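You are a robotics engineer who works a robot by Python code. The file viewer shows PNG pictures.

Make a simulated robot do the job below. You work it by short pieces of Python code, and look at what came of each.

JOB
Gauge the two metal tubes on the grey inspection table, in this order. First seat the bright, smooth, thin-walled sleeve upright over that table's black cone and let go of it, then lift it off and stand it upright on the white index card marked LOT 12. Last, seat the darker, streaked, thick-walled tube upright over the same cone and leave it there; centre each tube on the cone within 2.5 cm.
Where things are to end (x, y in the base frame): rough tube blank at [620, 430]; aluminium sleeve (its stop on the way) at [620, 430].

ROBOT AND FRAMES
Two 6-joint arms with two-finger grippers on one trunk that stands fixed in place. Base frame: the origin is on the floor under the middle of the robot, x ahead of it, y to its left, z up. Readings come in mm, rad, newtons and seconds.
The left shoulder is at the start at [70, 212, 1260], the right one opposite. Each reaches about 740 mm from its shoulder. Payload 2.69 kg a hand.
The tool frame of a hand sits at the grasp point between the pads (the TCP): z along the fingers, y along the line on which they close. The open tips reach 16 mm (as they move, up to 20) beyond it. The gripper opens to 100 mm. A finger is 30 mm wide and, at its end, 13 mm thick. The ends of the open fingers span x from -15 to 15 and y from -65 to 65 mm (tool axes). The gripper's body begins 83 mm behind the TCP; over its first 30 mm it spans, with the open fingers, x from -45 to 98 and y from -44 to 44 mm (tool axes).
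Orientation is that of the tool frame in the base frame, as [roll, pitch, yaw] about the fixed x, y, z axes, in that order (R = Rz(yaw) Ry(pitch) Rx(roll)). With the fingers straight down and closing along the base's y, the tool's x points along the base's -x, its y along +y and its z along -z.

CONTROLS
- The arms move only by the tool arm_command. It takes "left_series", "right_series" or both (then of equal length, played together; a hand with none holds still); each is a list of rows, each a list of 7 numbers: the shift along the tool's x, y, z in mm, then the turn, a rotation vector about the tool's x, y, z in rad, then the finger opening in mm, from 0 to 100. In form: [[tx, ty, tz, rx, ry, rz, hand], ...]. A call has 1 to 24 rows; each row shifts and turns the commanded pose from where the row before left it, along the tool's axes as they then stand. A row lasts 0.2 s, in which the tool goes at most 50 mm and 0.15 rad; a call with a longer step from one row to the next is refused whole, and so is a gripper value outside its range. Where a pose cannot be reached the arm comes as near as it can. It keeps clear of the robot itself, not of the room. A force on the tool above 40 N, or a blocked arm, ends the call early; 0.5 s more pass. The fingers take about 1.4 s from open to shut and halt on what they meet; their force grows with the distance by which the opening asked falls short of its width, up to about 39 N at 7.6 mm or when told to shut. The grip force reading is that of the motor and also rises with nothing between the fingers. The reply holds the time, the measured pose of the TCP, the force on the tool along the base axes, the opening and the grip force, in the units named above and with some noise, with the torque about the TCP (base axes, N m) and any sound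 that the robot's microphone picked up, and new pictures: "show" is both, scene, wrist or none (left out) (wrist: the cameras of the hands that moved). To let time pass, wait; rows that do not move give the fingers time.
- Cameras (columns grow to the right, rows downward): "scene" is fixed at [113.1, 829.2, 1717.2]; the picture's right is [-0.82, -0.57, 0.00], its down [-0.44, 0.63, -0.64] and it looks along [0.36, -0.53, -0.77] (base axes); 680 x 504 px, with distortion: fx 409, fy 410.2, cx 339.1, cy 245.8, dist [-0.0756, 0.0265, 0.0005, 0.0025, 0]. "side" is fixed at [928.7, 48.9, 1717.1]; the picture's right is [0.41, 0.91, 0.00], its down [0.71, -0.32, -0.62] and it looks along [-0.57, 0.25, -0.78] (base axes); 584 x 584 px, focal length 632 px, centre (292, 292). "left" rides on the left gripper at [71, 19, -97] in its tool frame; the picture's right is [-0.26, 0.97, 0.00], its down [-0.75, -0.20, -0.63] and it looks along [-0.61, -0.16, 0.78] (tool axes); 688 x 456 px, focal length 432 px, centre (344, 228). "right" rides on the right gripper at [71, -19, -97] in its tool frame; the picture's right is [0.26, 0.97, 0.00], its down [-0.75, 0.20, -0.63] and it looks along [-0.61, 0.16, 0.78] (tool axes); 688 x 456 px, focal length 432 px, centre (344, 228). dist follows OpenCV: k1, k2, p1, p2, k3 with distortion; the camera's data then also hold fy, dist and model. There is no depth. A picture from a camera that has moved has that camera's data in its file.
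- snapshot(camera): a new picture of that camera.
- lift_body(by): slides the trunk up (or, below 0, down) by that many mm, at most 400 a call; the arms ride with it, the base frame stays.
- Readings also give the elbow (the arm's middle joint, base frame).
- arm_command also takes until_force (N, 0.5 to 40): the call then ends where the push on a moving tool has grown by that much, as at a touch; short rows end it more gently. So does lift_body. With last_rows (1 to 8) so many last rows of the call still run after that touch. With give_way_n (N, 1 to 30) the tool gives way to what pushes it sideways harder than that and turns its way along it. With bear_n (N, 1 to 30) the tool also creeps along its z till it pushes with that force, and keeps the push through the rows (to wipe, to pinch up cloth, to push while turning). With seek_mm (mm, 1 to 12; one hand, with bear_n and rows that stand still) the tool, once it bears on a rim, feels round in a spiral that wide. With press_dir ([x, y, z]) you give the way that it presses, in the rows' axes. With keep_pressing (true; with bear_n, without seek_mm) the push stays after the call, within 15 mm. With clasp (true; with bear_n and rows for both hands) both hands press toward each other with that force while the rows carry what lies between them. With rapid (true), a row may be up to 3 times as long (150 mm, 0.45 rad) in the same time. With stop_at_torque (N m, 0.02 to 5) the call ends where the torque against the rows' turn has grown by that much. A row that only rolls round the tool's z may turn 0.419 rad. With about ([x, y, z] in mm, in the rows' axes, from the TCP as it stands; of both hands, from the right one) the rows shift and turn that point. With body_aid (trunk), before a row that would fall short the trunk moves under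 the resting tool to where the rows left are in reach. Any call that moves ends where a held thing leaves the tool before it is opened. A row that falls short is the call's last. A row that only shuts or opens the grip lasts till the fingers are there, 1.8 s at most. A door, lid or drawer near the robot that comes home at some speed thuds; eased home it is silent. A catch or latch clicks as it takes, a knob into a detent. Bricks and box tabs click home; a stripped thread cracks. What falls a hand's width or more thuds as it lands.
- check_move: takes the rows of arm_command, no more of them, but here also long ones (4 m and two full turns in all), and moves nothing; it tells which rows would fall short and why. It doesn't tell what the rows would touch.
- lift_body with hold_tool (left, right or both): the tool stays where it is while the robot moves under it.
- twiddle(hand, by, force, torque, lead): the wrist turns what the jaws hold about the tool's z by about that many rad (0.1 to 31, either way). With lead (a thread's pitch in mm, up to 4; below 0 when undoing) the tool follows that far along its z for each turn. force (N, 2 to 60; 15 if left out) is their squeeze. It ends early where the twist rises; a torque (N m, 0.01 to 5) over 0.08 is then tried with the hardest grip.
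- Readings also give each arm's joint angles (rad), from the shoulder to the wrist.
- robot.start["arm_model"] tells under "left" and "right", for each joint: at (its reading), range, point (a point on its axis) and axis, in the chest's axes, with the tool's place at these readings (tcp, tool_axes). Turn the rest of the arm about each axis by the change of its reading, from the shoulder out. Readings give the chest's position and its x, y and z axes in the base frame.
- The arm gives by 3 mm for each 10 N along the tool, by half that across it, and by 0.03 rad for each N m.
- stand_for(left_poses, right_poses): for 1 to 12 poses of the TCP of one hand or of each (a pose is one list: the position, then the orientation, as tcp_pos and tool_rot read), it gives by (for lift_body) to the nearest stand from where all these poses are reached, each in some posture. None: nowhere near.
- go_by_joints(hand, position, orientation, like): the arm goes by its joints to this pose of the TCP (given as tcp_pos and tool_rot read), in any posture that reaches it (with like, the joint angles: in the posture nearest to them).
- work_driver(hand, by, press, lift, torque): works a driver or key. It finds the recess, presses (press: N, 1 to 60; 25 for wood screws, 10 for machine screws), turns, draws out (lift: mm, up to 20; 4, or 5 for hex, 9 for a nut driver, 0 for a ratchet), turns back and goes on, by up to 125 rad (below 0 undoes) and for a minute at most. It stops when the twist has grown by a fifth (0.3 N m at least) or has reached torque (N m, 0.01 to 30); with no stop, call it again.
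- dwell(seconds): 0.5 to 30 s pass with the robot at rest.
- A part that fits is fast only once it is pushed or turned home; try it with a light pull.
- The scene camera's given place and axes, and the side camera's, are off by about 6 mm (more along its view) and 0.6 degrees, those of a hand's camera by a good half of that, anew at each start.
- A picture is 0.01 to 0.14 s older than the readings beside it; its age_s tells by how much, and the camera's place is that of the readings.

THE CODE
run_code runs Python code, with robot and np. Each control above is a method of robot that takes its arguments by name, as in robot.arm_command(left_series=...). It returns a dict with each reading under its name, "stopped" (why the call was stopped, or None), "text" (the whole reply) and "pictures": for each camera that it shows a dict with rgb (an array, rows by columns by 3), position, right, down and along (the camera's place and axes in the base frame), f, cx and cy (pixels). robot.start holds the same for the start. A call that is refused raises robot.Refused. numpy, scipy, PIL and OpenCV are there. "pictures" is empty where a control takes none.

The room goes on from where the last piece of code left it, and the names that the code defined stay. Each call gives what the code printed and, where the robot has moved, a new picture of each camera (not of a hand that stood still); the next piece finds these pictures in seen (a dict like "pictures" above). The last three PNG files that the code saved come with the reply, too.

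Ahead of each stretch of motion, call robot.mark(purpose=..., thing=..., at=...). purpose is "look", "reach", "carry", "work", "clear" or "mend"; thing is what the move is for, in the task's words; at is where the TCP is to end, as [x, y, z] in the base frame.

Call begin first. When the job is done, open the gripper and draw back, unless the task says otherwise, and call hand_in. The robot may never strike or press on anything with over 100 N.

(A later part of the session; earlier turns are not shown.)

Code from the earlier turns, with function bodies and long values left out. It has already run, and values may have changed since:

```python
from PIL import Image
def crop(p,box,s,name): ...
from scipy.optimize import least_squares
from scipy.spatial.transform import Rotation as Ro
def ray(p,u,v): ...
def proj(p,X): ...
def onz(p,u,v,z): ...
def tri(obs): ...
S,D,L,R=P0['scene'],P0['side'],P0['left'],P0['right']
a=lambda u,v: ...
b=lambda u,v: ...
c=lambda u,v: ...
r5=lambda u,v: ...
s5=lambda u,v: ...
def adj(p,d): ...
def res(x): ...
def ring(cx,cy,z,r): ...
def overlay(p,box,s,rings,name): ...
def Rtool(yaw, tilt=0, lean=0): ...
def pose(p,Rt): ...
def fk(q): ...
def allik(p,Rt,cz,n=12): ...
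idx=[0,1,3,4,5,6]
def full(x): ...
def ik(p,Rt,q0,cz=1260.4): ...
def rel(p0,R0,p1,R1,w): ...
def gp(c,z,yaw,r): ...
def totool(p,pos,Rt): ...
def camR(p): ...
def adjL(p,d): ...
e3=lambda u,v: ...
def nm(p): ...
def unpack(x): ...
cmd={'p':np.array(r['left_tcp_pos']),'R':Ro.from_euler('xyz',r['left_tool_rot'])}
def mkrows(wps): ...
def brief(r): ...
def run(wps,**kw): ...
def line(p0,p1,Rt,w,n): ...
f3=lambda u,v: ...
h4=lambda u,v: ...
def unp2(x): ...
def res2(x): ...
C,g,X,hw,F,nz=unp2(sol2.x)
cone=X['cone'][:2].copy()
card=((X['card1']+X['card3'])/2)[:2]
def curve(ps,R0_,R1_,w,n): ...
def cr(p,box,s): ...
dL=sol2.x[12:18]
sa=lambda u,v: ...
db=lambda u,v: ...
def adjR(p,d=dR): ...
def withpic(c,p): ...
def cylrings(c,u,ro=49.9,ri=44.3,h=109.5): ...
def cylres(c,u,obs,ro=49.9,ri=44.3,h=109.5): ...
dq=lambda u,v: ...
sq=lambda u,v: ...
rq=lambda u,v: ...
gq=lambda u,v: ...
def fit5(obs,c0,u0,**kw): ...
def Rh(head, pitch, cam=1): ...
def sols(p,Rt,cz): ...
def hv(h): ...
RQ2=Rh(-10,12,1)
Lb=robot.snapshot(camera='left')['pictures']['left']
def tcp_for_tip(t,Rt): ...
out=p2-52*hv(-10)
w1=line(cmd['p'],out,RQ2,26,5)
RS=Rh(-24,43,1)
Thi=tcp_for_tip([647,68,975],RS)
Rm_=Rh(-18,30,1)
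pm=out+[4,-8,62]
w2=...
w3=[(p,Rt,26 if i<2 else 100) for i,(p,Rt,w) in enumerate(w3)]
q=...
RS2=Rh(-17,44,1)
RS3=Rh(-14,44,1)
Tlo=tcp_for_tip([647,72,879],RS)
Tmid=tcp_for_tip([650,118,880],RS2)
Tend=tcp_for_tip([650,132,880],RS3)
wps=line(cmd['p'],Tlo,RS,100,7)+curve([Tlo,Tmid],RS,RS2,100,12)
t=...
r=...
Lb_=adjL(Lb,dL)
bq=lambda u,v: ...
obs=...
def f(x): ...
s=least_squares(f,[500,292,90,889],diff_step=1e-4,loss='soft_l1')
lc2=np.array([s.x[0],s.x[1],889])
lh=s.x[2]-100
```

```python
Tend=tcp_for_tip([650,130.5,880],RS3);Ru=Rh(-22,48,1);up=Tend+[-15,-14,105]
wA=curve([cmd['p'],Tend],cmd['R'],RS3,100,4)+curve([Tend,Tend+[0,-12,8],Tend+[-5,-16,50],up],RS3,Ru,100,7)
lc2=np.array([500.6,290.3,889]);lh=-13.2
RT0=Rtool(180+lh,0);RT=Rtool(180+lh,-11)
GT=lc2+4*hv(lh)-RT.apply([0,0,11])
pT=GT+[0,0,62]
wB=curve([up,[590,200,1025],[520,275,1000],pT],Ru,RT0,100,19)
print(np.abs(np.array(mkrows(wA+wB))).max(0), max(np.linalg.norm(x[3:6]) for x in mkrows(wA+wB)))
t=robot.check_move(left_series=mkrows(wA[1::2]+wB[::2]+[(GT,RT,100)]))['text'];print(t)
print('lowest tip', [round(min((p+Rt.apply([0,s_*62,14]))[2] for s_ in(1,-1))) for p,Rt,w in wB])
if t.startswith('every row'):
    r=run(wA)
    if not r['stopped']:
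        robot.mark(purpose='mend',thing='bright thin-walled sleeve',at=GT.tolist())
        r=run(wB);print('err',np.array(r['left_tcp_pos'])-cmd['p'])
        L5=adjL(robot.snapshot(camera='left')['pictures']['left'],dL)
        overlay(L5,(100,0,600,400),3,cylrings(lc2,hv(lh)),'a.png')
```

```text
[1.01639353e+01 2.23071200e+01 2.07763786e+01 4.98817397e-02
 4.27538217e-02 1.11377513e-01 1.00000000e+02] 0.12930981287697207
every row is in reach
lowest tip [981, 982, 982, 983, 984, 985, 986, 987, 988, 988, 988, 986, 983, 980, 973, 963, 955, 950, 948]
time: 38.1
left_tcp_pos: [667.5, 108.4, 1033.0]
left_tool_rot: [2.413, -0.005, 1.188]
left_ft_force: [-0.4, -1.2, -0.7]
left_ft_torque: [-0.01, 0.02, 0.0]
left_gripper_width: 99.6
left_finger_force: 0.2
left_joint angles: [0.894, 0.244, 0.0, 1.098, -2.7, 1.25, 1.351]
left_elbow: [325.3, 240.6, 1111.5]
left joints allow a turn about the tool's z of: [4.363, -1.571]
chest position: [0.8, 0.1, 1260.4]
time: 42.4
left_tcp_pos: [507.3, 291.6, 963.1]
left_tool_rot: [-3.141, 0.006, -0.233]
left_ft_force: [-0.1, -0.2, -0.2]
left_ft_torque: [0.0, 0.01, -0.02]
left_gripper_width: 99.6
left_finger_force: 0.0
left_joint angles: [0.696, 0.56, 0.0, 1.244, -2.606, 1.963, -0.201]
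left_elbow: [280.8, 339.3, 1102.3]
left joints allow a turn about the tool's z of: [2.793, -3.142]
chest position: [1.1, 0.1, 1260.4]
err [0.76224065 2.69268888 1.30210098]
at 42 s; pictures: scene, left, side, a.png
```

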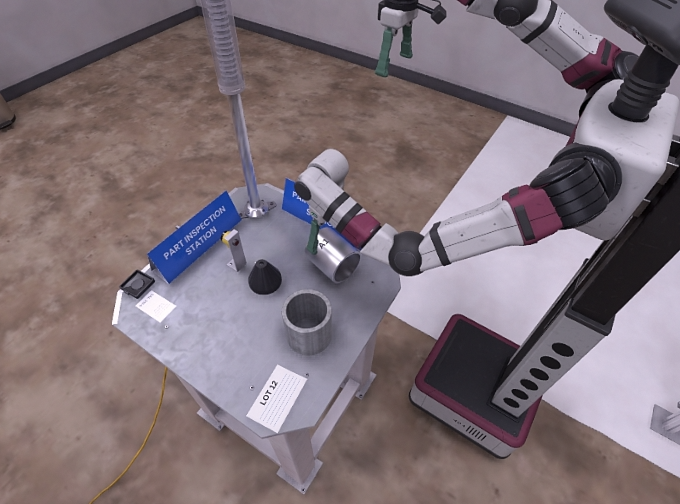

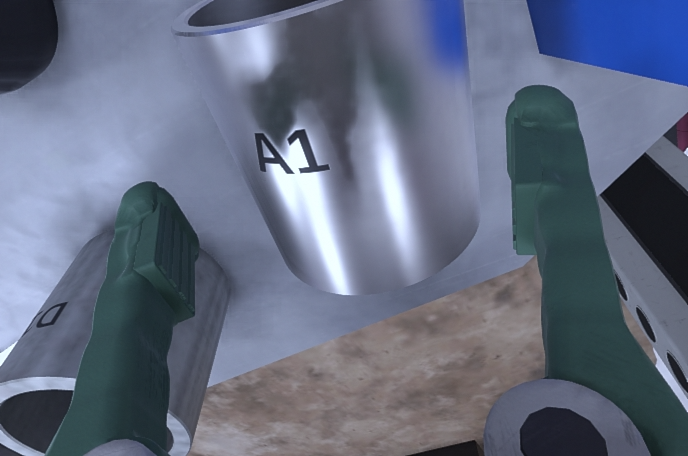

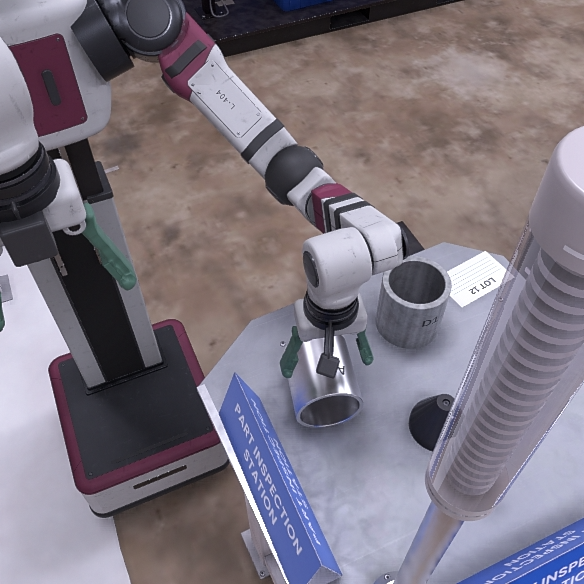

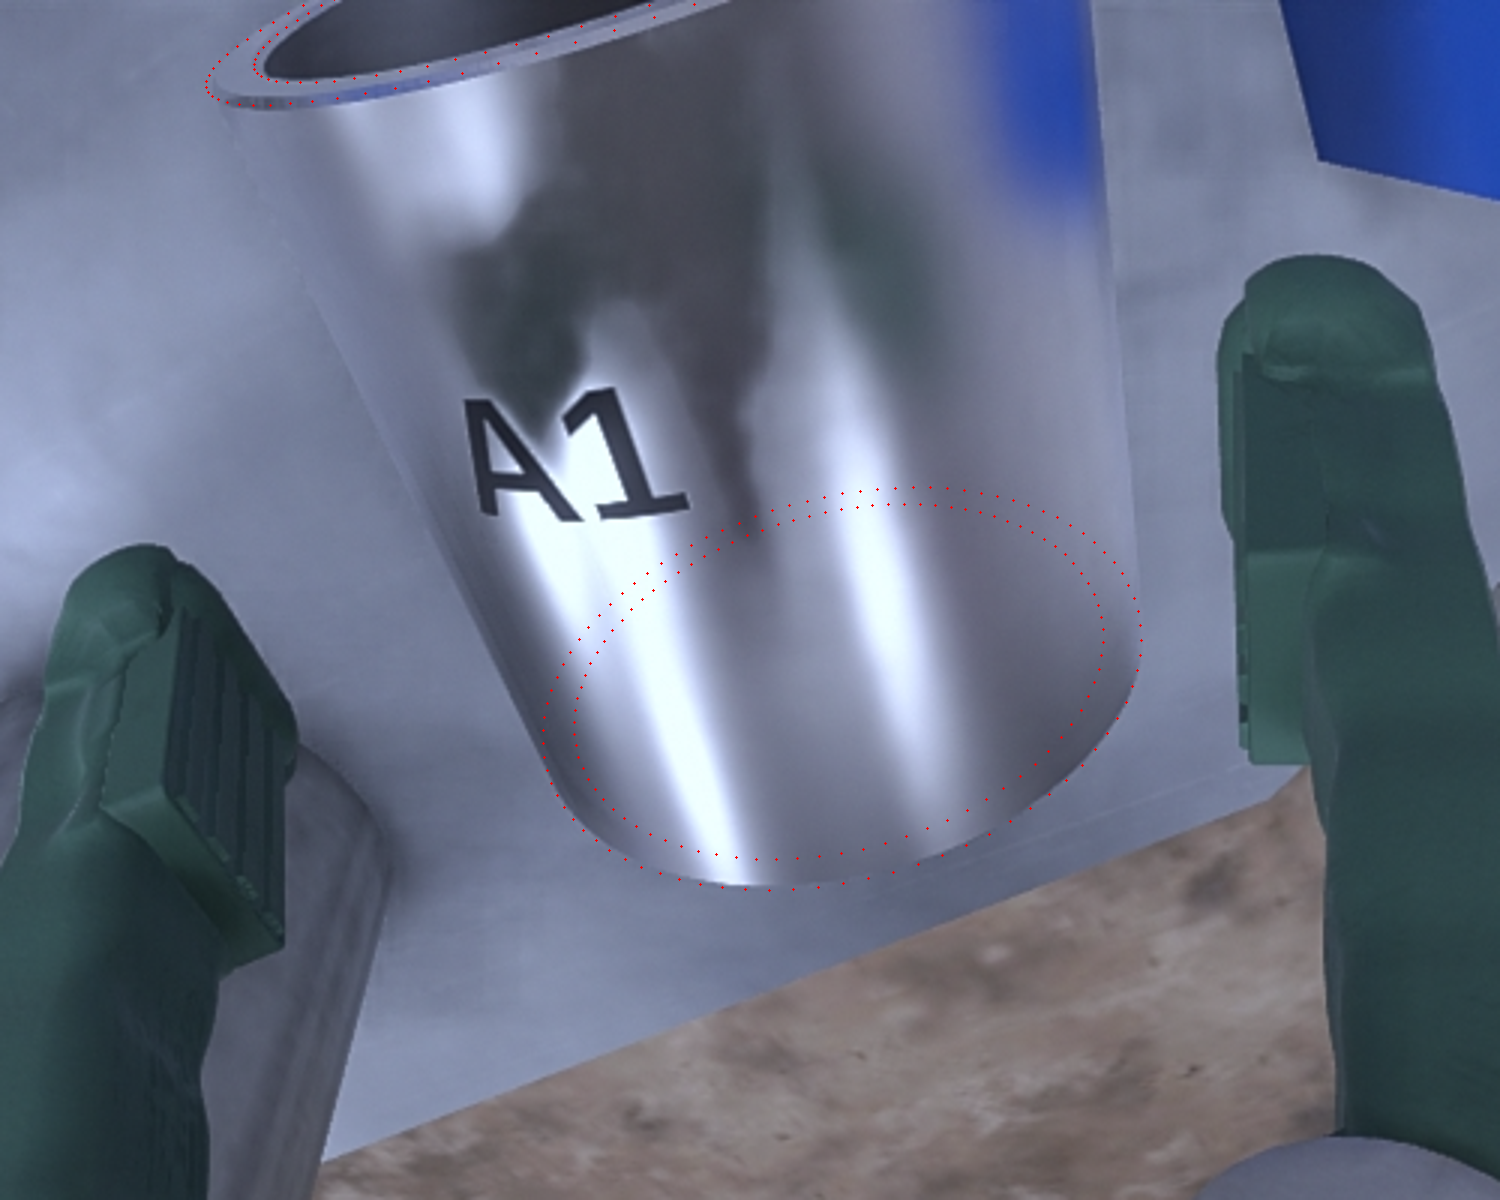

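```python
cmd['p']=cmd['p']+[.2,1.7,0]
robot.mark(purpose='mend',thing='bright thin-walled sleeve',at=GT.tolist())
r=run(curve([cmd['p'],GT+[0,0,18]],cmd['R'],RT,100,6));print('err',np.array(r['left_tcp_pos'])-cmd['p'])
if not r['stopped'] and np.linalg.norm(r['left_ft_force'])<5:
    r=run([(GT+[0,0,18-2.2*i],RT,100) for i in range(1,11)],until_force=12);print(GT)
```

```text
time: 44.0
left_tcp_pos: [506.5, 289.9, 917.4]
left_tool_rot: [-3.139, 0.191, -0.231]
left_ft_force: [0.5, -0.2, 0.7]
left_ft_torque: [0.03, -0.02, 0.02]
left_gripper_width: 99.6
left_finger_force: 0.1
left_joint angles: [0.794, 0.471, 0.0, 0.909, -2.779, 1.916, -0.305]
left_elbow: [305.5, 310.6, 1107.3]
left joints allow a turn about the tool's z of: [2.618, -3.316]
chest position: [0.9, 0.1, 1260.5]
err [-0.03775935  0.99268888 -0.39789902]
time: 46.6
left_tcp_pos: [507.4, 289.6, 903.0]
left_tool_rot: [-3.139, 0.189, -0.23]
left_ft_force: [0.5, 0.8, 2.7]
left_ft_torque: [0.08, -0.08, -0.09]
left_gripper_width: 100.2
left_finger_force: 1.7
left_joint angles: [0.789, 0.459, 0.0, 0.86, -2.793, 1.861, -0.318]
left_elbow: [303.8, 309.3, 1106.3]
left joints allow a turn about the tool's z of: [2.618, -3.316]
chest position: [-1.0, -0.1, 1260.0]
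stopped in row 10 (left hand): the force on the tool changed by as much as was asked; the commanded pose now lies on the row's line, as far along as the tool got
[506.53775935 288.90731112 899.79789902]
at 47 s; pictures: scene, left, side
```

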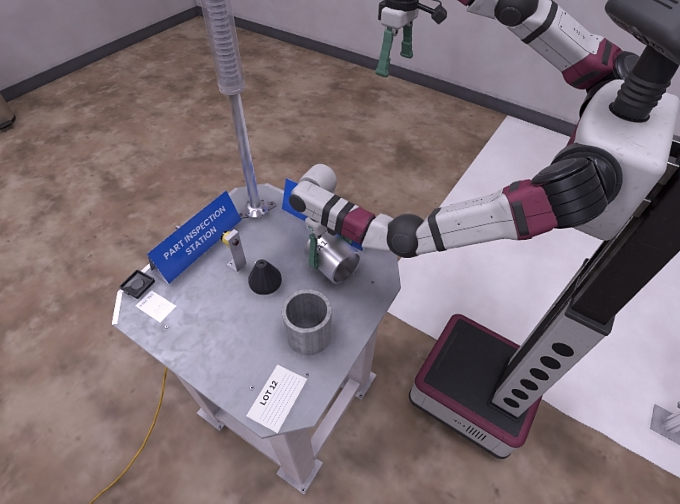

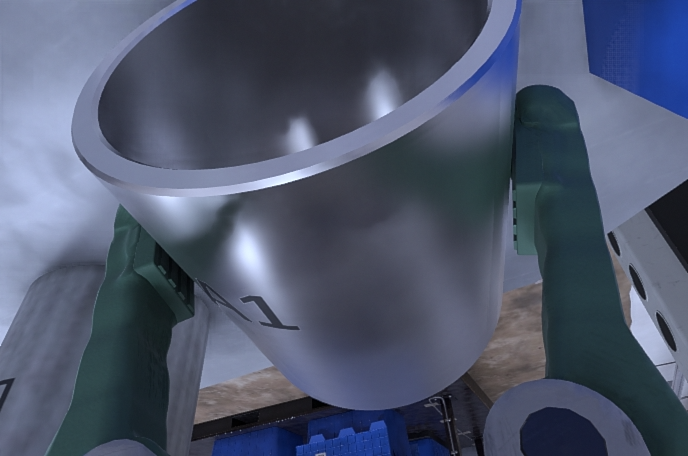

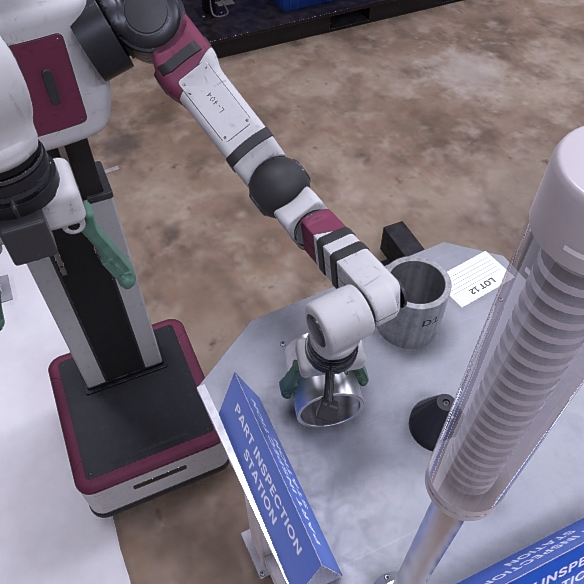

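```python
pg=cmd['p'].copy();Rg=cmd['R']
r=run([(pg-[0,0,1.5],Rg,100),(pg-[0,0,1.5],Rg,0)],show='wrist');Lc0=r['pictures']['left']
r=run(line(cmd['p'],pg+[0,0,7],Rg,0,3)+[(pg+[0,0,7],Rg,0)]*2,show='wrist');Lc1=r['pictures']['left']
rd=robot.dwell(seconds=1.0);print(rd['left_ft_force'],rd.get('left_mean force'),rd['left_gripper_width'])
Lc2=robot.snapshot(camera='left')['pictures']['left']
Image.fromarray(np.vstack([np.hstack([Lc0['rgb'],Lc1['rgb']]),np.hstack([Lc2['rgb'],np.clip(np.abs(Lc2['rgb'].astype(int)-Lc1['rgb'])*4,0,255).astype('uint8')])])).save('a.png',compress_level=1)
```

```text
time: 47.5
left_tcp_pos: [507.4, 289.5, 903.0]
left_tool_rot: [-3.137, 0.189, -0.23]
left_ft_force: [1.4, 1.6, 6.8]
left_ft_torque: [0.13, -0.06, -0.01]
left_gripper_width: 100.2
left_finger_force: 31.9
left_joint angles: [0.791, 0.457, 0.0, 0.859, -2.794, 1.861, -0.318]
left_elbow: [304.2, 304.6, 1104.4]
left joints allow a turn about the tool's z of: [2.618, -3.316]
chest position: [-1.1, -0.0, 1260.2]
time: 48.8
left_tcp_pos: [507.3, 288.7, 906.2]
left_tool_rot: [3.139, 0.191, -0.233]
left_ft_force: [1.4, -0.3, -5.8]
left_mean force: [0.25, 0.1, -4.89]
left_ft_torque: [-0.02, -0.07, -0.02]
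left_gripper_width: 100.2
left_finger_force: 36.4
left_joint angles: [0.789, 0.463, 0.0, 0.878, -2.786, 1.881, -0.314]
left_elbow: [302.0, 310.8, 1106.9]
left joints allow a turn about the tool's z of: [2.618, -3.316]
chest position: [1.4, 2.3, 1259.7]
[-0.1, -0.7, -5.1] [0.18, -0.11, -5.28] 100.2
at 50 s; pictures: scene, left, side, a.png
```

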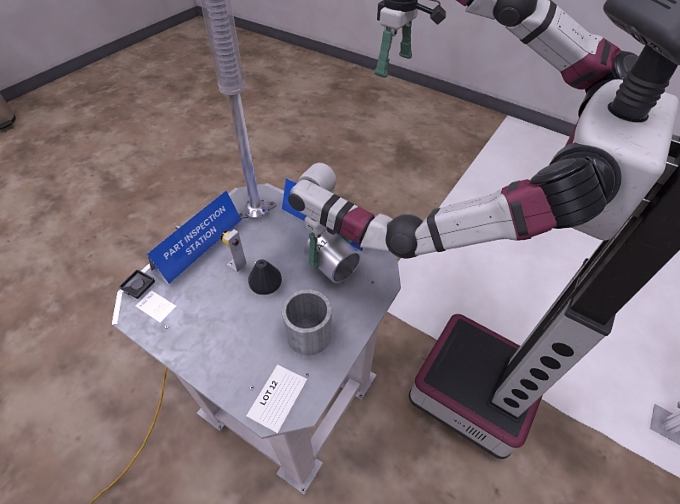

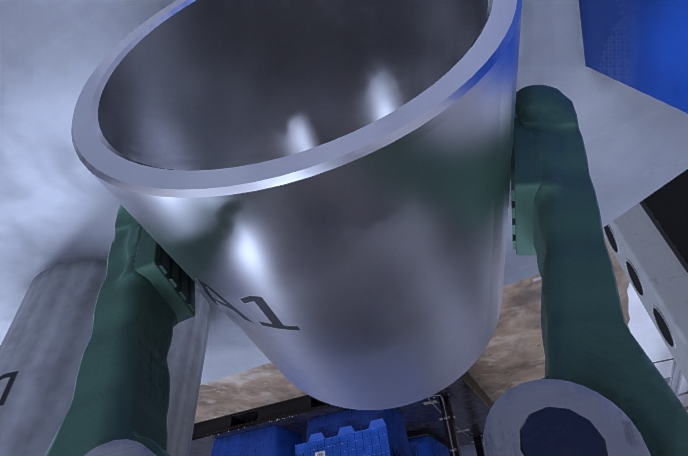

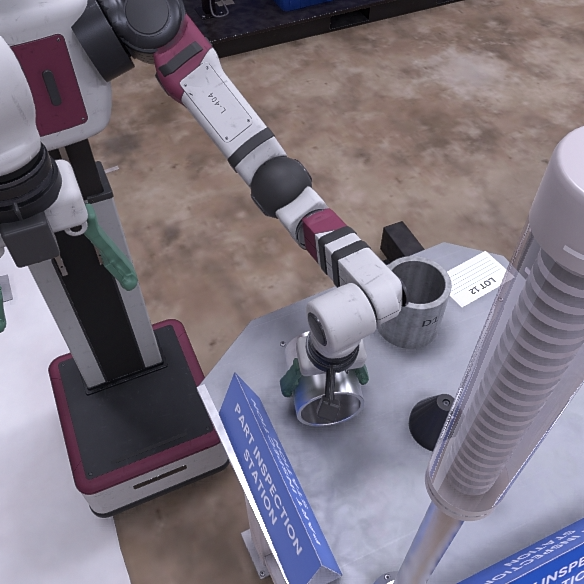

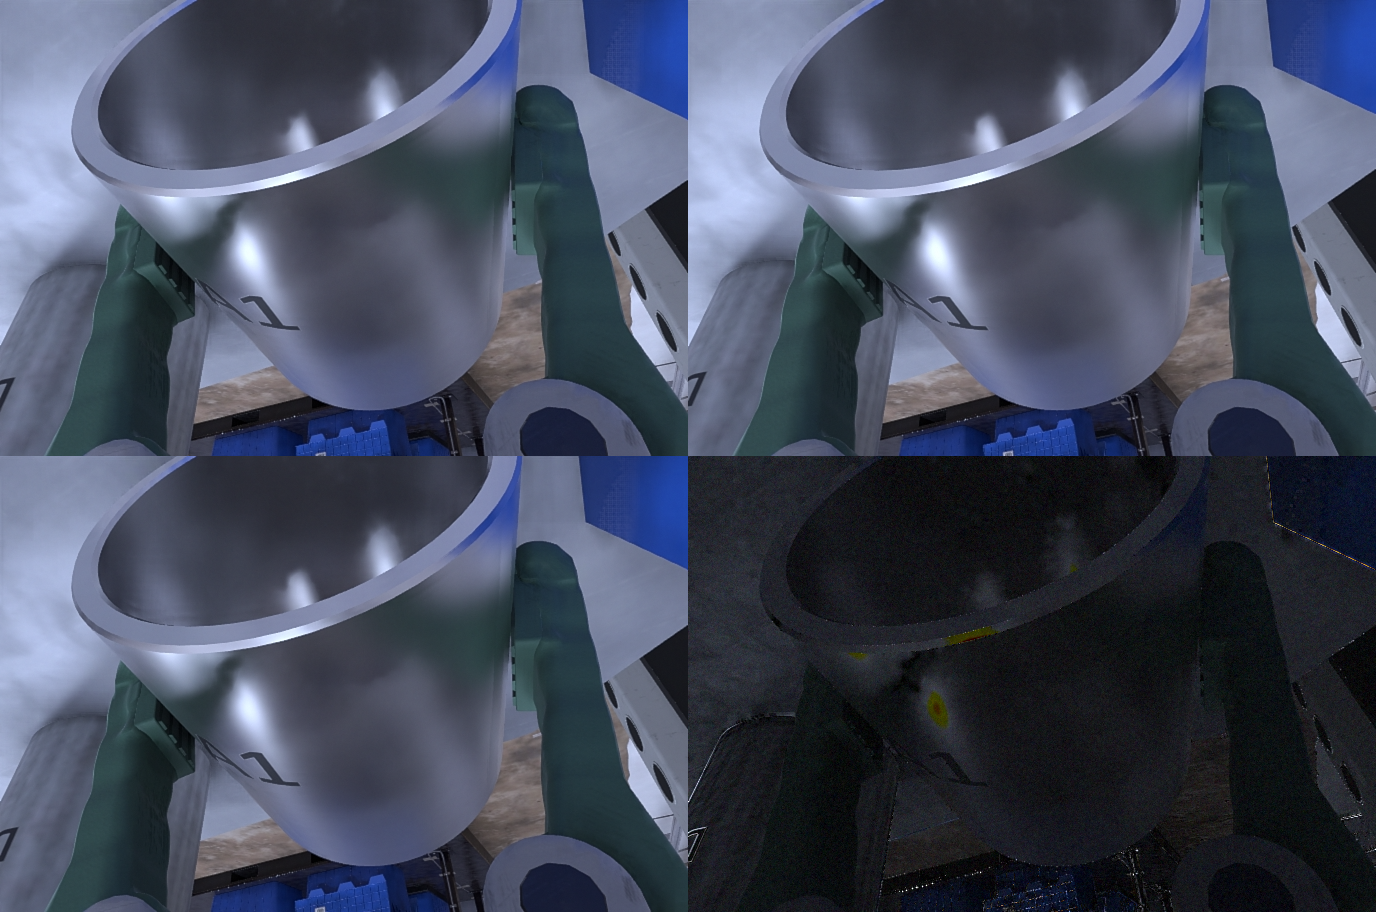

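```python
c_t=Rg.inv().apply(lc2-pg);u_t=Rg.inv().apply(hv(lh));print(c_t,u_t)
def Rer(th,head):
    return Ro.from_euler('z',head-lh,degrees=True)*Ro.from_rotvec(np.radians(th)*np.cross(hv(lh),[0,0,1]))*Rg
def hold(c,th,head,w=0):
    Rt=Rer(th,head);return (np.array(c,float)-Rt.apply(c_t),Rt,w)
def detJ(q):
    P,Rm,_=fk(q);J=[]
    for i in idx:
        q2=q.copy();q2[i]+=1e-4;P2,R2_,_=fk(q2);J.append(np.r_[(P2-P)/300,Ro.from_matrix(R2_@Rm.T).as_rotvec()]/1e-4)
    return np.linalg.det(np.array(J))
def trace(wps,q,cz=1260,show=True):
    for p,Rt,w in wps:
        q,e=ik(np.array(p),Rt,q,cz)
        if show:print(np.round(p),q[idx].round(2),round(e,1),'det',round(detJ(q),3))
    return q
qn=np.array(r['left_joint angles'])
er=[hold([500+25*t/90,290+10*t/90,845+50*np.cos(np.radians(t))+55*np.sin(np.radians(t))],t,lh) for t in range(10,91,10)]
qe=trace(er,qn)
for hd in(0,15,25,35,45):
  for z in(894,985):
    p,Rt,_=hold([*cone,z],90,hd);ss=sols(p,Rt,1260);print('cone',hd,z,[(s_,round(float(detJ(full(s_))),3)) for s_ in ss])
for hd in(15,30,45,60):
  for z in(894,1020):
    p,Rt,_=hold([*card,z],90,hd);ss=sols(p,Rt,1260);print('card',hd,z,[(s_,round(float(detJ(full(s_))),3)) for s_ in ss])
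```

```text
[-4.02949727  0.9076313  15.02229534] [ 9.82192531e-01 -1.03638904e-04 -1.87877145e-01]
[507. 291. 919.] [ 0.66  0.52  1.15 -2.66  1.85 -0.24] 0.0 det -0.944
[507. 293. 926.] [ 0.55  0.57  1.34 -2.55  1.74 -0.18] 0.0 det -0.945
[507. 294. 931.] [ 0.44  0.62  1.49 -2.47  1.59 -0.14] 0.0 det -0.887
[508. 296. 934.] [ 0.32  0.66  1.59 -2.4   1.39 -0.11] 0.0 det -0.792
[508. 298. 933.] [ 0.21  0.68  1.65 -2.36  1.15 -0.12] 0.0 det -0.676
[508. 300. 931.] [ 0.1   0.68  1.65 -2.31  0.88 -0.19] 0.0 det -0.542
[509. 301. 925.] [ 0.02  0.63  1.58 -2.19  0.6  -0.39] 0.0 det -0.392
[510. 303. 917.] [-0.03  0.49  1.43 -1.72  0.36 -1.  ] 0.0 det -0.297
[512. 304. 907.] [-0.04  0.31  1.3  -0.97  0.33 -1.93] 0.0 det -0.403
cone 0 894 [([0.37, 0.42, 0.69, -0.34, 0.36, -2.42], -0.276), ([0.3, 0.53, 1.12, 1.48, -0.16, 2.16], 0.131)]
cone 0 985 [([0.27, 0.59, 1.05, -1.06, 0.2, -1.53], -0.256)]
cone 15 894 [([0.33, 0.54, 0.85, -2.68, -0.12, 0.09], 0.16), ([0.3, 0.55, 1.1, 2.72, 0.13, 0.98], -0.167)]
cone 15 985 [([0.27, 0.4, 1.29, -0.5, -0.3, -2.23], 0.2)]
cone 25 894 [([0.36, 0.4, 0.74, -1.96, -0.31, -0.69], 0.314), ([0.32, 0.45, 1.19, 2.43, 0.4, 1.2], -0.406)]
cone 25 985 [([0.31, 0.34, 1.23, -0.85, -0.44, -1.91], 0.334), ([0.29, 0.6, 1.51, 2.86, 0.64, 0.88], -0.55)]
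cone 35 894 [([0.42, 0.3, 0.66, -1.71, -0.51, -0.94], 0.427), ([0.38, 0.36, 1.17, 2.25, 0.61, 1.31], -0.534)]
cone 35 985 [([0.37, 0.27, 1.16, -1.03, -0.62, -1.76], 0.519), ([0.35, 0.49, 1.52, 2.63, 0.83, 0.97], -0.684)]
cone 45 894 [([0.54, 0.24, 0.49, -1.64, -0.71, -0.97], 0.451), ([0.47, 0.29, 1.07, 2.09, 0.79, 1.43], -0.577)]
cone 45 985 [([0.46, 0.22, 1.04, -1.16, -0.8, -1.64], 0.682), ([0.43, 0.39, 1.46, 2.43, 1.0, 1.06], -0.771)]
card 15 894 [([-0.13, 0.77, 0.82, 0.21, 0.55, -2.5], -0.268)]
card 15 1020 [([-0.47, 1.38, 1.19, -2.4, -0.41, 0.76], 0.283), ([-0.55, 1.35, 1.63, 1.8, 0.35, 2.76], -0.177)]
card 30 894 [([-0.2, 0.93, 0.9, -2.39, -0.37, 0.36], 0.355), ([-0.25, 0.9, 1.36, 1.98, 0.32, 2.2], -0.286)]
card 30 1020 [([-0.48, 1.21, 1.34, -1.41, -0.35, -0.33], 0.189), ([-0.51, 1.42, 1.74, 2.57, 0.59, 2.12], -0.289)]
card 45 894 [([-0.16, 0.75, 0.97, -1.57, -0.45, -0.54], 0.399), ([-0.2, 0.87, 1.43, 2.4, 0.6, 1.79], -0.508)]
card 45 1020 [([-0.35, 0.98, 1.56, -0.7, -0.66, -1.26], 0.31), ([-0.37, 1.34, 1.8, 2.86, 0.89, 1.8], -0.406)]
card 60 894 [([-0.05, 0.61, 1.0, -1.18, -0.7, -1.01], 0.567), ([-0.08, 0.79, 1.42, 2.47, 0.9, 1.65], -0.689)]
card 60 1020 [([-0.17, 0.82, 1.59, -0.62, -1.0, -1.51], 0.518)]
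at 50 s; pictures: none, as the robot has not moved
```

```python
def zc(t): return 846+50*np.cos(np.radians(t))+55*np.sin(np.radians(t))
ths=[3,8,15,23,31,39,47,55,62,68,73,78,82,86,89,90]
er=[hold([501+10*t/90,290+12*t/90,zc(t)],t,lh) for t in ths]
qe=trace(er,qn)
tn=[hold([511+10*s_,302+28*s_,901],90,lh+(33-lh)*s_) for s_ in np.linspace(0,1,13)[1:]]
print();qt=trace(tn,qe)
rest=[hold([525,340,950],90,35),hold([560,380,988],90,35),hold([*cone,985],90,35),hold([*cone,892],90,35),hold([*(cone-45*hv(35)[:2]),894],90,35),hold([*cone,894],90,35)]
print();qr=trace(rest,qt)
print(robot.check_move(left_series=mkrows(er[1::2]+tn[1::2]+rest))['text'])
for cz in(1260,1330):
  print(cz);trace([hold([*cone,1005],90,40),hold([570,560,1005],90,50),hold([480,640,1005],90,55),hold([*card,1000],90,55),hold([*card,894],90,55)],qr,cz)
```

```text
[507. 290. 913.] [ 0.75  0.48  0.97 -2.75  1.88 -0.29] 0.0 det -0.88
[507. 291. 918.] [ 0.68  0.51  1.11 -2.68  1.86 -0.26] 0.0 det -0.933
[506. 292. 924.] [ 0.6   0.54  1.26 -2.6   1.81 -0.21] 0.0 det -0.952
[505. 294. 929.] [ 0.51  0.59  1.41 -2.52  1.71 -0.16] 0.0 det -0.926
[503. 295. 933.] [ 0.41  0.63  1.52 -2.45  1.57 -0.13] 0.0 det -0.868
[502. 297. 935.] [ 0.32  0.67  1.61 -2.4   1.41 -0.1 ] 0.0 det -0.787
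[501. 298. 935.] [ 0.22  0.69  1.66 -2.36  1.22 -0.1 ] 0.0 det -0.693
[500. 300. 933.] [ 0.13  0.7   1.69 -2.33  1.02 -0.13] 0.0 det -0.59
[499. 301. 931.] [ 0.05  0.69  1.68 -2.29  0.82 -0.19] 0.0 det -0.492
[499. 302. 927.] [-0.    0.66  1.64 -2.22  0.65 -0.31] 0.0 det -0.402
[498. 303. 924.] [-0.04  0.61  1.58 -2.1   0.51 -0.49] 0.0 det -0.329
[498. 304. 920.] [-0.07  0.54  1.51 -1.86  0.39 -0.81] 0.0 det -0.283
[498. 305. 916.] [-0.08  0.46  1.44 -1.56  0.33 -1.19] 0.0 det -0.298
[498. 305. 912.] [-0.09  0.38  1.39 -1.25  0.31 -1.58] 0.0 det -0.347
[498. 306. 909.] [-0.09  0.34  1.36 -1.03  0.32 -1.84] 0.0 det -0.386
[498. 306. 908.] [-0.09  0.32  1.35 -0.96  0.33 -1.92] 0.0 det -0.399

[498. 307. 908.] [-0.09  0.29  1.38 -0.96  0.25 -1.94] 0.0 det -0.327
[499. 309. 908.] [-0.1   0.25  1.41 -0.95  0.17 -1.98] 0.0 det -0.255
[500. 310. 908.] [-0.1   0.2   1.43 -0.9   0.09 -2.05] 0.0 det -0.183
[500. 312. 908.] [-0.1   0.14  1.47 -0.75  0.   -2.25] 0.0 det -0.104
[501. 313. 908.] [-0.1   0.09  1.54 -0.56 -0.11 -2.48] 4.2 det -0.0
[502. 314. 908.] [-0.09  0.24  1.41 -1.79 -0.12 -1.08] 0.0 det 0.153
[503. 316. 908.] [-0.08  0.18  1.4  -1.65 -0.19 -1.27] 0.0 det 0.194
[504. 317. 908.] [-0.07  0.13  1.4  -1.59 -0.26 -1.36] 0.0 det 0.25
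[505. 319. 908.] [-0.05  0.09  1.38 -1.57 -0.34 -1.4 ] 0.0 det 0.313
[506. 320. 908.] [-0.03  0.06  1.36 -1.57 -0.42 -1.42] 0.0 det 0.38
[508. 322. 908.] [-0.    0.03  1.34 -1.57 -0.49 -1.43] 0.0 det 0.447
[509. 323. 908.] [ 0.02  0.01  1.31 -1.58 -0.57 -1.42] 0.0 det 0.515

[513. 333. 957.] [ 0.05 -0.02  1.5  -1.31 -0.65 -1.78] 0.0 det 0.484
[548. 373. 995.] [ 0.18  0.11  1.51 -1.04 -0.72 -1.96] 0.0 det 0.52
[607. 421. 992.] [ 0.37  0.27  1.16 -1.03 -0.62 -1.76] 0.0 det 0.522
[607. 421. 899.] [ 0.43  0.3   0.65 -1.73 -0.51 -0.92] 0.0 det 0.424
[570. 395. 901.] [ 0.26  0.22  0.94 -1.57 -0.55 -1.18] 0.0 det 0.526
[607. 421. 901.] [ 0.42  0.3   0.66 -1.71 -0.51 -0.94] 0.0 det 0.428
left hand would fall short: row 11, 12, 13, 14, 15, 16, 17 (row 11: the arm can't take that pose from this posture; short by 3.0 mm and 0.105 rad; another posture of the arm reaches the last pose; with body_aid the robot looks for a place from which the rows are in reach)
1260
[ 608.  420. 1012.] [ 0.42  0.25  1.19 -1.01 -0.76 -1.81] 0.0 det 0.629
[ 560.  550. 1012.] [ 0.35  0.5   1.11 -0.88 -0.76 -1.67] 0.0 det 0.6
[ 471.  629. 1012.] [ 0.1   0.71  1.27 -0.72 -0.79 -1.57] 0.0 det 0.544
[ 388.  635. 1007.] [-0.22  0.82  1.52 -0.7  -0.84 -1.42] 0.0 det 0.471
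[388. 635. 901.] [-0.1   0.65  1.01 -1.26 -0.61 -0.91] 0.0 det 0.503
1330
[ 608.  420. 1012.] [ 0.42  0.25  0.86 -1.38 -0.63 -1.34] 0.0 det 0.55
[ 560.  550. 1012.] [ 0.38  0.47  0.75 -1.27 -0.62 -1.21] 0.0 det 0.482
[ 471.  629. 1012.] [ 0.15  0.63  0.93 -1.1  -0.62 -1.19] 0.0 det 0.48
[ 388.  635. 1007.] [-0.15  0.69  1.21 -1.03 -0.67 -1.14] 0.0 det 0.503
[388. 635. 901.] [ 0.09  0.6   0.49 -1.85 -0.6  -0.3 ] 0.0 det 0.386
at 50 s; pictures: scene, side
```

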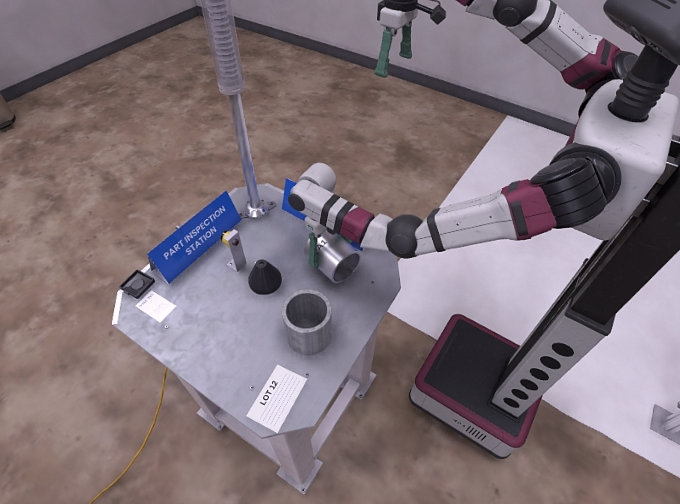

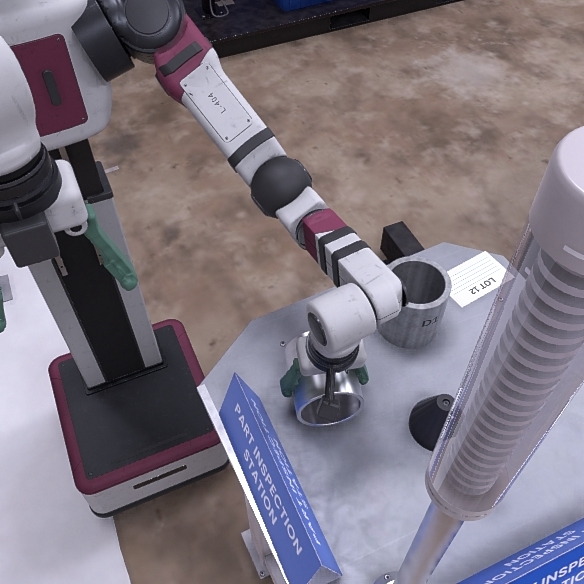

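```python
# forearm extent from the picture at 31.7 s
qq=np.array([0.902,0.134,0.0,1.021,-2.758,1.087,1.33]);P,Rm,o=fk(qq);q2=qq.copy();q2[5]+=1e-4
ax=Ro.from_matrix(fk(q2)[1]@Rm.T).as_rotvec()/1e-4;W=o[5]+[1,0,1260.4]
print({s_:proj(C['D'],W+s_*ax)[0].round().tolist() for s_ in(-90,-80,-70,-57,0,30,57,70,80,90)})
er=[hold([501+8*t/90,290+6*t/90,zc(t)],t,lh) for t in ths]+[hold([509,296,907],90,lh),hold([509,296,915],90,lh)]
er=[(p+[0,0,max(0,i-9)*2.0],Rt,w) for i,(p,Rt,w) in enumerate(er)]
t=robot.check_move(left_series=mkrows(er))['text'];print(t,max(np.linalg.norm(x[3:6]) for x in mkrows(er)))
if t.startswith('every row'):
    robot.mark(purpose='mend',thing='bright thin-walled sleeve',at=er[-1][0].tolist())
    r=run(er)
```

```text
{-90: [114.0, 337.0], -80: [124.0, 337.0], -70: [134.0, 336.0], -57: [146.0, 336.0], 0: [201.0, 334.0], 30: [229.0, 333.0], 57: [254.0, 332.0], 70: [266.0, 331.0], 80: [275.0, 331.0], 90: [283.0, 331.0]}
every row is in reach 0.13962634015954645
time: 54.5
left_tcp_pos: [493.3, 300.0, 936.9]
left_tool_rot: [-3.131, -1.375, -0.238]
left_ft_force: [-0.2, 0.0, -4.8]
left_ft_torque: [-0.01, 0.08, -0.02]
left_gripper_width: 100.2
left_finger_force: 36.6
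left_joint angles: [-0.119, 0.375, 0.0, 1.48, -1.21, 0.29, -1.609]
left_elbow: [60.2, 319.5, 992.3]
left joints allow a turn about the tool's z of: [1.396, -4.538]
chest position: [1.1, 2.2, 1259.7]
at 55 s; pictures: scene, left, side
```

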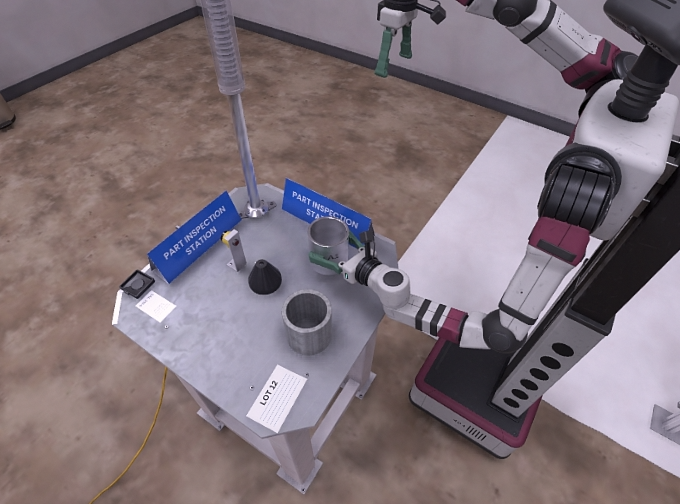

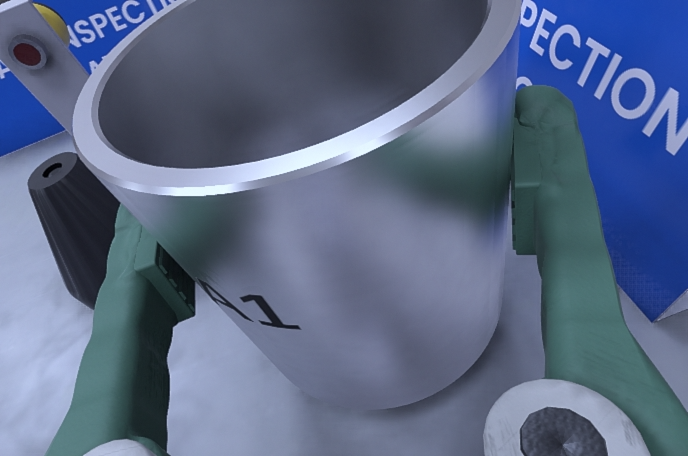

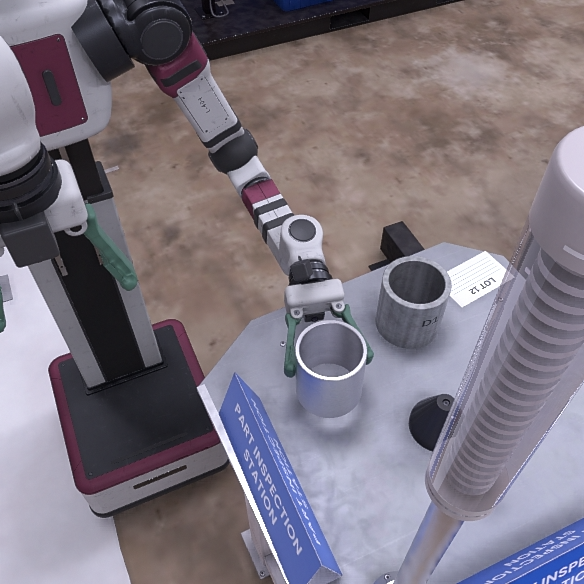

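```python
def wristlow(q,cz=1260):
    P,Rm,o=fk(q);q2=q.copy();q2[5]+=1e-4
    ax=Ro.from_matrix(fk(q2)[1]@Rm.T).as_rotvec()/1e-4;W=o[5]+[0,0,cz];dz=-ax[2];dh=np.sqrt(max(0,1-dz*dz))
    return W.round(),round(W[2]-max(88*dz+20*dh,84*dz+30*dh))
for hd in(25,30,35,40):
    p,Rt,_=hold([*cone,894],90,hd);q,e=ik(p,Rt,full([.42,.3,.66,-1.71,-.51,-.94]));print(hd,q.round(2),wristlow(q))
qn=np.array(r['left_joint angles'])
pH,RH_,_=hold([540,352,985],90,32);q1,e=ik(pH,RH_,full([.18,.11,1.51,-1.04,-.72,-1.96]));print(q1.round(2),e)
for t in np.linspace(0,1,9):
    q=qn*(1-t)+q1*t;P,Rm,o=fk(q);print((P+Rm@c_t+[0,0,1260]).round(),(Rm@u_t).round(2),wristlow(q))
L6=adjL(seen['left'],dL);Rn=Ro.from_euler('xyz',r['left_tool_rot']);pn=np.array(r['left_tcp_pos'])
overlay(L6,(0,0,600,440),2,cylrings(pn+Rn.apply(c_t),Rn.apply(u_t))+[ring(*cone,912.5,12),ring(*cone,839,43)],'a.png')
overlay(withpic(C['D'],seen['side']),(260,300,390,440),6,cylrings(pn+Rn.apply(c_t),Rn.apply(u_t)),'b.png')
```

```text
25 [ 0.36  0.4   0.    0.74 -1.96 -0.31 -0.68] (array([424., 336., 939.]), 863)
30 [ 0.39  0.35  0.    0.7  -1.8  -0.41 -0.85] (array([433., 320., 939.]), 857)
35 [ 0.42  0.3   0.    0.66 -1.71 -0.51 -0.94] (array([443., 304., 939.]), 854)
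40 [ 0.47  0.26  0.    0.59 -1.67 -0.61 -0.97] (array([454., 289., 939.]), 853)
[ 0.1   0.02  0.    1.61 -1.06 -0.67 -2.05] 3.133382975423025e-13
[506. 294. 929.] [ 0.01 -0.    1.  ] (array([297., 343., 976.]), 886)
[521. 303. 944.] [-0.04 -0.02  1.  ] (array([305., 330., 980.]), 890)
[532. 313. 957.] [-0.08 -0.03  1.  ] (array([314., 316., 985.]), 895)
[540. 322. 968.] [-0.1  -0.04  0.99] (array([322., 303., 991.]), 901)
[545. 331. 976.] [-0.1  -0.05  0.99] (array([330., 290., 998.]), 908)
[547. 339. 982.] [-0.09 -0.05  0.99] (array([ 338.,  276., 1005.]), 915)
[547. 345. 985.] [-0.07 -0.04  1.  ] (array([ 345.,  263., 1013.]), 923)
[544. 349. 986.] [-0.04 -0.03  1.  ] (array([ 351.,  250., 1021.]), 932)
[540. 351. 985.] [-0.  0.  1.] (array([ 357.,  237., 1030.]), 942)
at 55 s; pictures: a.png, b.png
```

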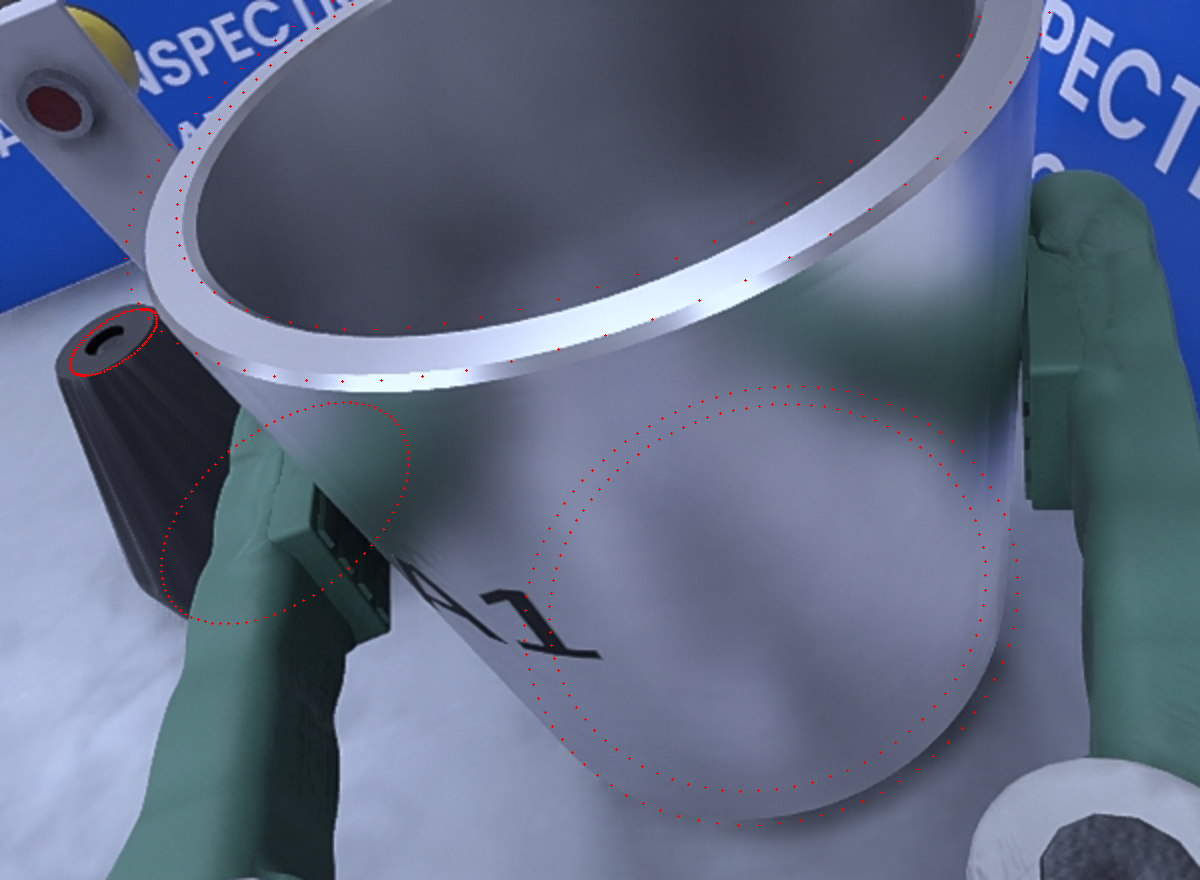

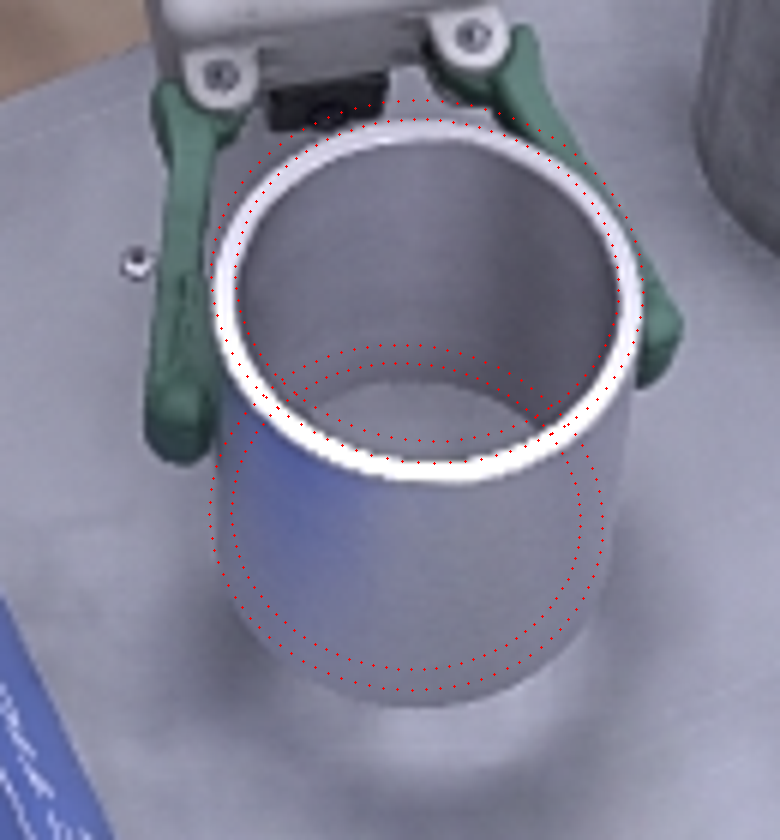

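```python
HD=27
pH,RH_,_=hold([555,372,987],90,HD);q1,e=ik(pH,RH_,full([.18,.11,1.51,-1.04,-.72,-1.96]));print(q1.round(2),e,detJ(q1))
for t in np.linspace(0,1,6):
    q=qn*(1-t)+q1*t;P,Rm,o=fk(q);print((P+Rm@c_t+[0,0,1260]).round(),(Rm@u_t).round(2),wristlow(q))
robot.mark(purpose='carry',thing='bright thin-walled sleeve',at=hold([*cone,894],90,HD)[0].tolist())
try:
    r=robot.go_by_joints(hand='left',position=pH.tolist(),orientation=RH_.as_euler('xyz').tolist(),like=q1.tolist());print(r['text'])
    cmd['p']=np.array(r['left_tcp_pos']);cmd['R']=Ro.from_euler('xyz',r['left_tool_rot']);print(pH)
    L7=adjL(robot.snapshot(camera='left')['pictures']['left'],dL);D7=withpic(C['D'],robot.snapshot(camera='side')['pictures']['side']);S7=withpic(C['S'],robot.snapshot(camera='scene')['pictures']['scene'])
    rg=cylrings(cmd['p']+cmd['R'].apply(c_t),cmd['R'].apply(u_t))+[ring(*cone,912.5,12),ring(*cone,839,43)]
    overlay(L7,(0,0,600,440),2,rg,'a.png');overlay(D7,(330,320,470,470),7,rg,'b.png');overlay(S7,(240,205,330,305),10,rg,'c.png')
except robot.Refused as ex: print('refused',ex)
```

```text
[ 0.11  0.13  0.    1.6  -0.88 -0.6  -2.12] 1.6679696943313989e-13 0.3917781401667532
[506. 294. 929.] [ 0.01 -0.    1.  ] (array([297., 343., 976.]), 886)
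[529. 314. 955.] [-0.07 -0.02  1.  ] (array([312., 329., 986.]), 896)
[544. 334. 974.] [-0.1  -0.04  0.99] (array([326., 316., 996.]), 906)
[552. 351. 986.] [-0.1  -0.04  0.99] (array([ 339.,  302., 1007.]), 918)
[556. 364. 990.] [-0.06 -0.03  1.  ] (array([ 351.,  288., 1019.]), 931)
[555. 371. 987.] [-0.  0.  1.] (array([ 363.,  274., 1032.]), 945)
refused it found no way there; nothing moved
at 55 s; pictures: scene, side
```

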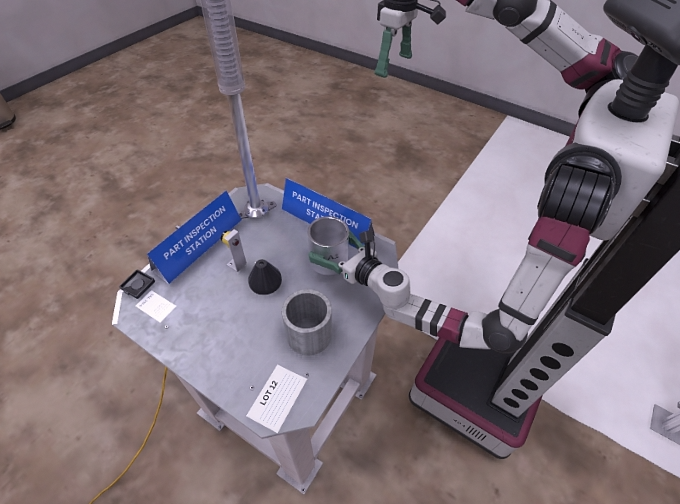

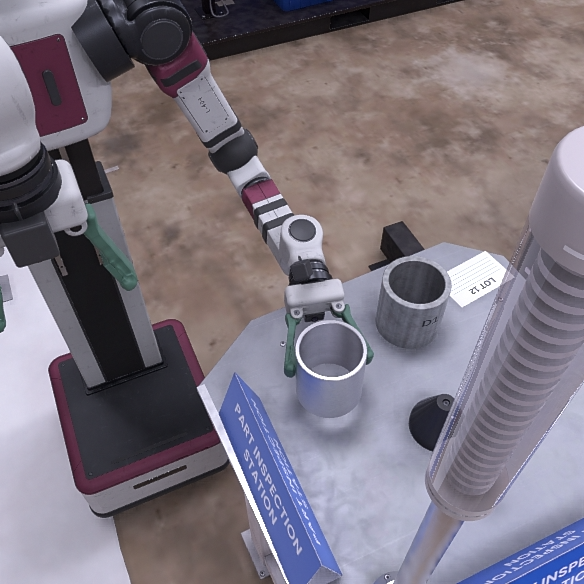

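```python
pH,RH_,_=hold([612,424,995],90,HD);q1,e=ik(pH,RH_,full([.31,.34,1.23,-.85,-.44,-1.9]));print(q1.round(2),e,detJ(q1))
ok=True
for t in np.linspace(0,1,11):
    q=qn*(1-t)+q1*t;P,Rm,o=fk(q);cc=P+Rm@c_t+[0,0,1260];B=cylrings(cc,Rm@u_t)[2]
    dd=np.hypot(*(B[:,:2]-cone).T);cl=np.maximum(B[:,2]-913,(dd-(12+(913-B[:,2])*.48))*.9).min();ok&=cl>12
    print(cc.round(),(Rm@u_t).round(2),wristlow(q),round(cl))
def look7():
    global L7,D7,S7
    L7=adjL(robot.snapshot(camera='left')['pictures']['left'],dL);D7=withpic(C['D'],robot.snapshot(camera='side')['pictures']['side']);S7=withpic(C['S'],robot.snapshot(camera='scene')['pictures']['scene'])
    Rn=Ro.from_euler('xyz',r['left_tool_rot']);pn=np.array(r['left_tcp_pos'])
    rg=cylrings(pn+Rn.apply(c_t),Rn.apply(u_t))+[ring(*cone,912.5,12),ring(*cone,839,43)]
    overlay(L7,(0,0,600,440),2,rg,'a.png');overlay(D7,(380,320,520,470),7,rg,'b.png');overlay(S7,(215,205,305,305),10,rg,'c.png')
if ok:
  try:
    r=robot.go_by_joints(hand='left',position=pH.tolist(),orientation=RH_.as_euler('xyz').tolist(),like=q1.tolist());print(r['text'])
    cmd['p']=np.array(r['left_tcp_pos']);cmd['R']=Ro.from_euler('xyz',r['left_tool_rot']);print(pH);look7()
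  except robot.Refused as ex: print('refused',ex)
```

```text
[ 0.3   0.31  0.    1.31 -0.81 -0.53 -1.98] 3.078243497533127e-13 0.4022694415856528
[506. 294. 929.] [ 0.01 -0.    1.  ] (array([297., 343., 976.]), 886) 85
[523. 310. 940.] [-0.03 -0.01  1.  ] (array([310., 342., 981.]), 891) 69
[539. 325. 951.] [-0.05 -0.02  1.  ] (array([322., 342., 986.]), 896) 53
[553. 340. 960.] [-0.07 -0.02  1.  ] (array([335., 340., 991.]), 901) 38
[565. 355. 969.] [-0.08 -0.03  1.  ] (array([348., 339., 997.]), 907) 24
[576. 369. 976.] [-0.08 -0.03  1.  ] (array([ 360.,  337., 1003.]), 913) 12
[586. 382. 982.] [-0.08 -0.03  1.  ] (array([ 373.,  335., 1010.]), 920) 17
[594. 395. 987.] [-0.07 -0.03  1.  ] (array([ 385.,  333., 1017.]), 927) 21
[601. 406. 991.] [-0.05 -0.02  1.  ] (array([ 397.,  331., 1024.]), 935) 25
[607. 415. 993.] [-0.03 -0.01  1.  ] (array([ 408.,  328., 1032.]), 943) 31
[612. 423. 995.] [-0.  0.  1.] (array([ 420.,  326., 1040.]), 951) 38
at 55 s; pictures: none, as the robot has not moved
```

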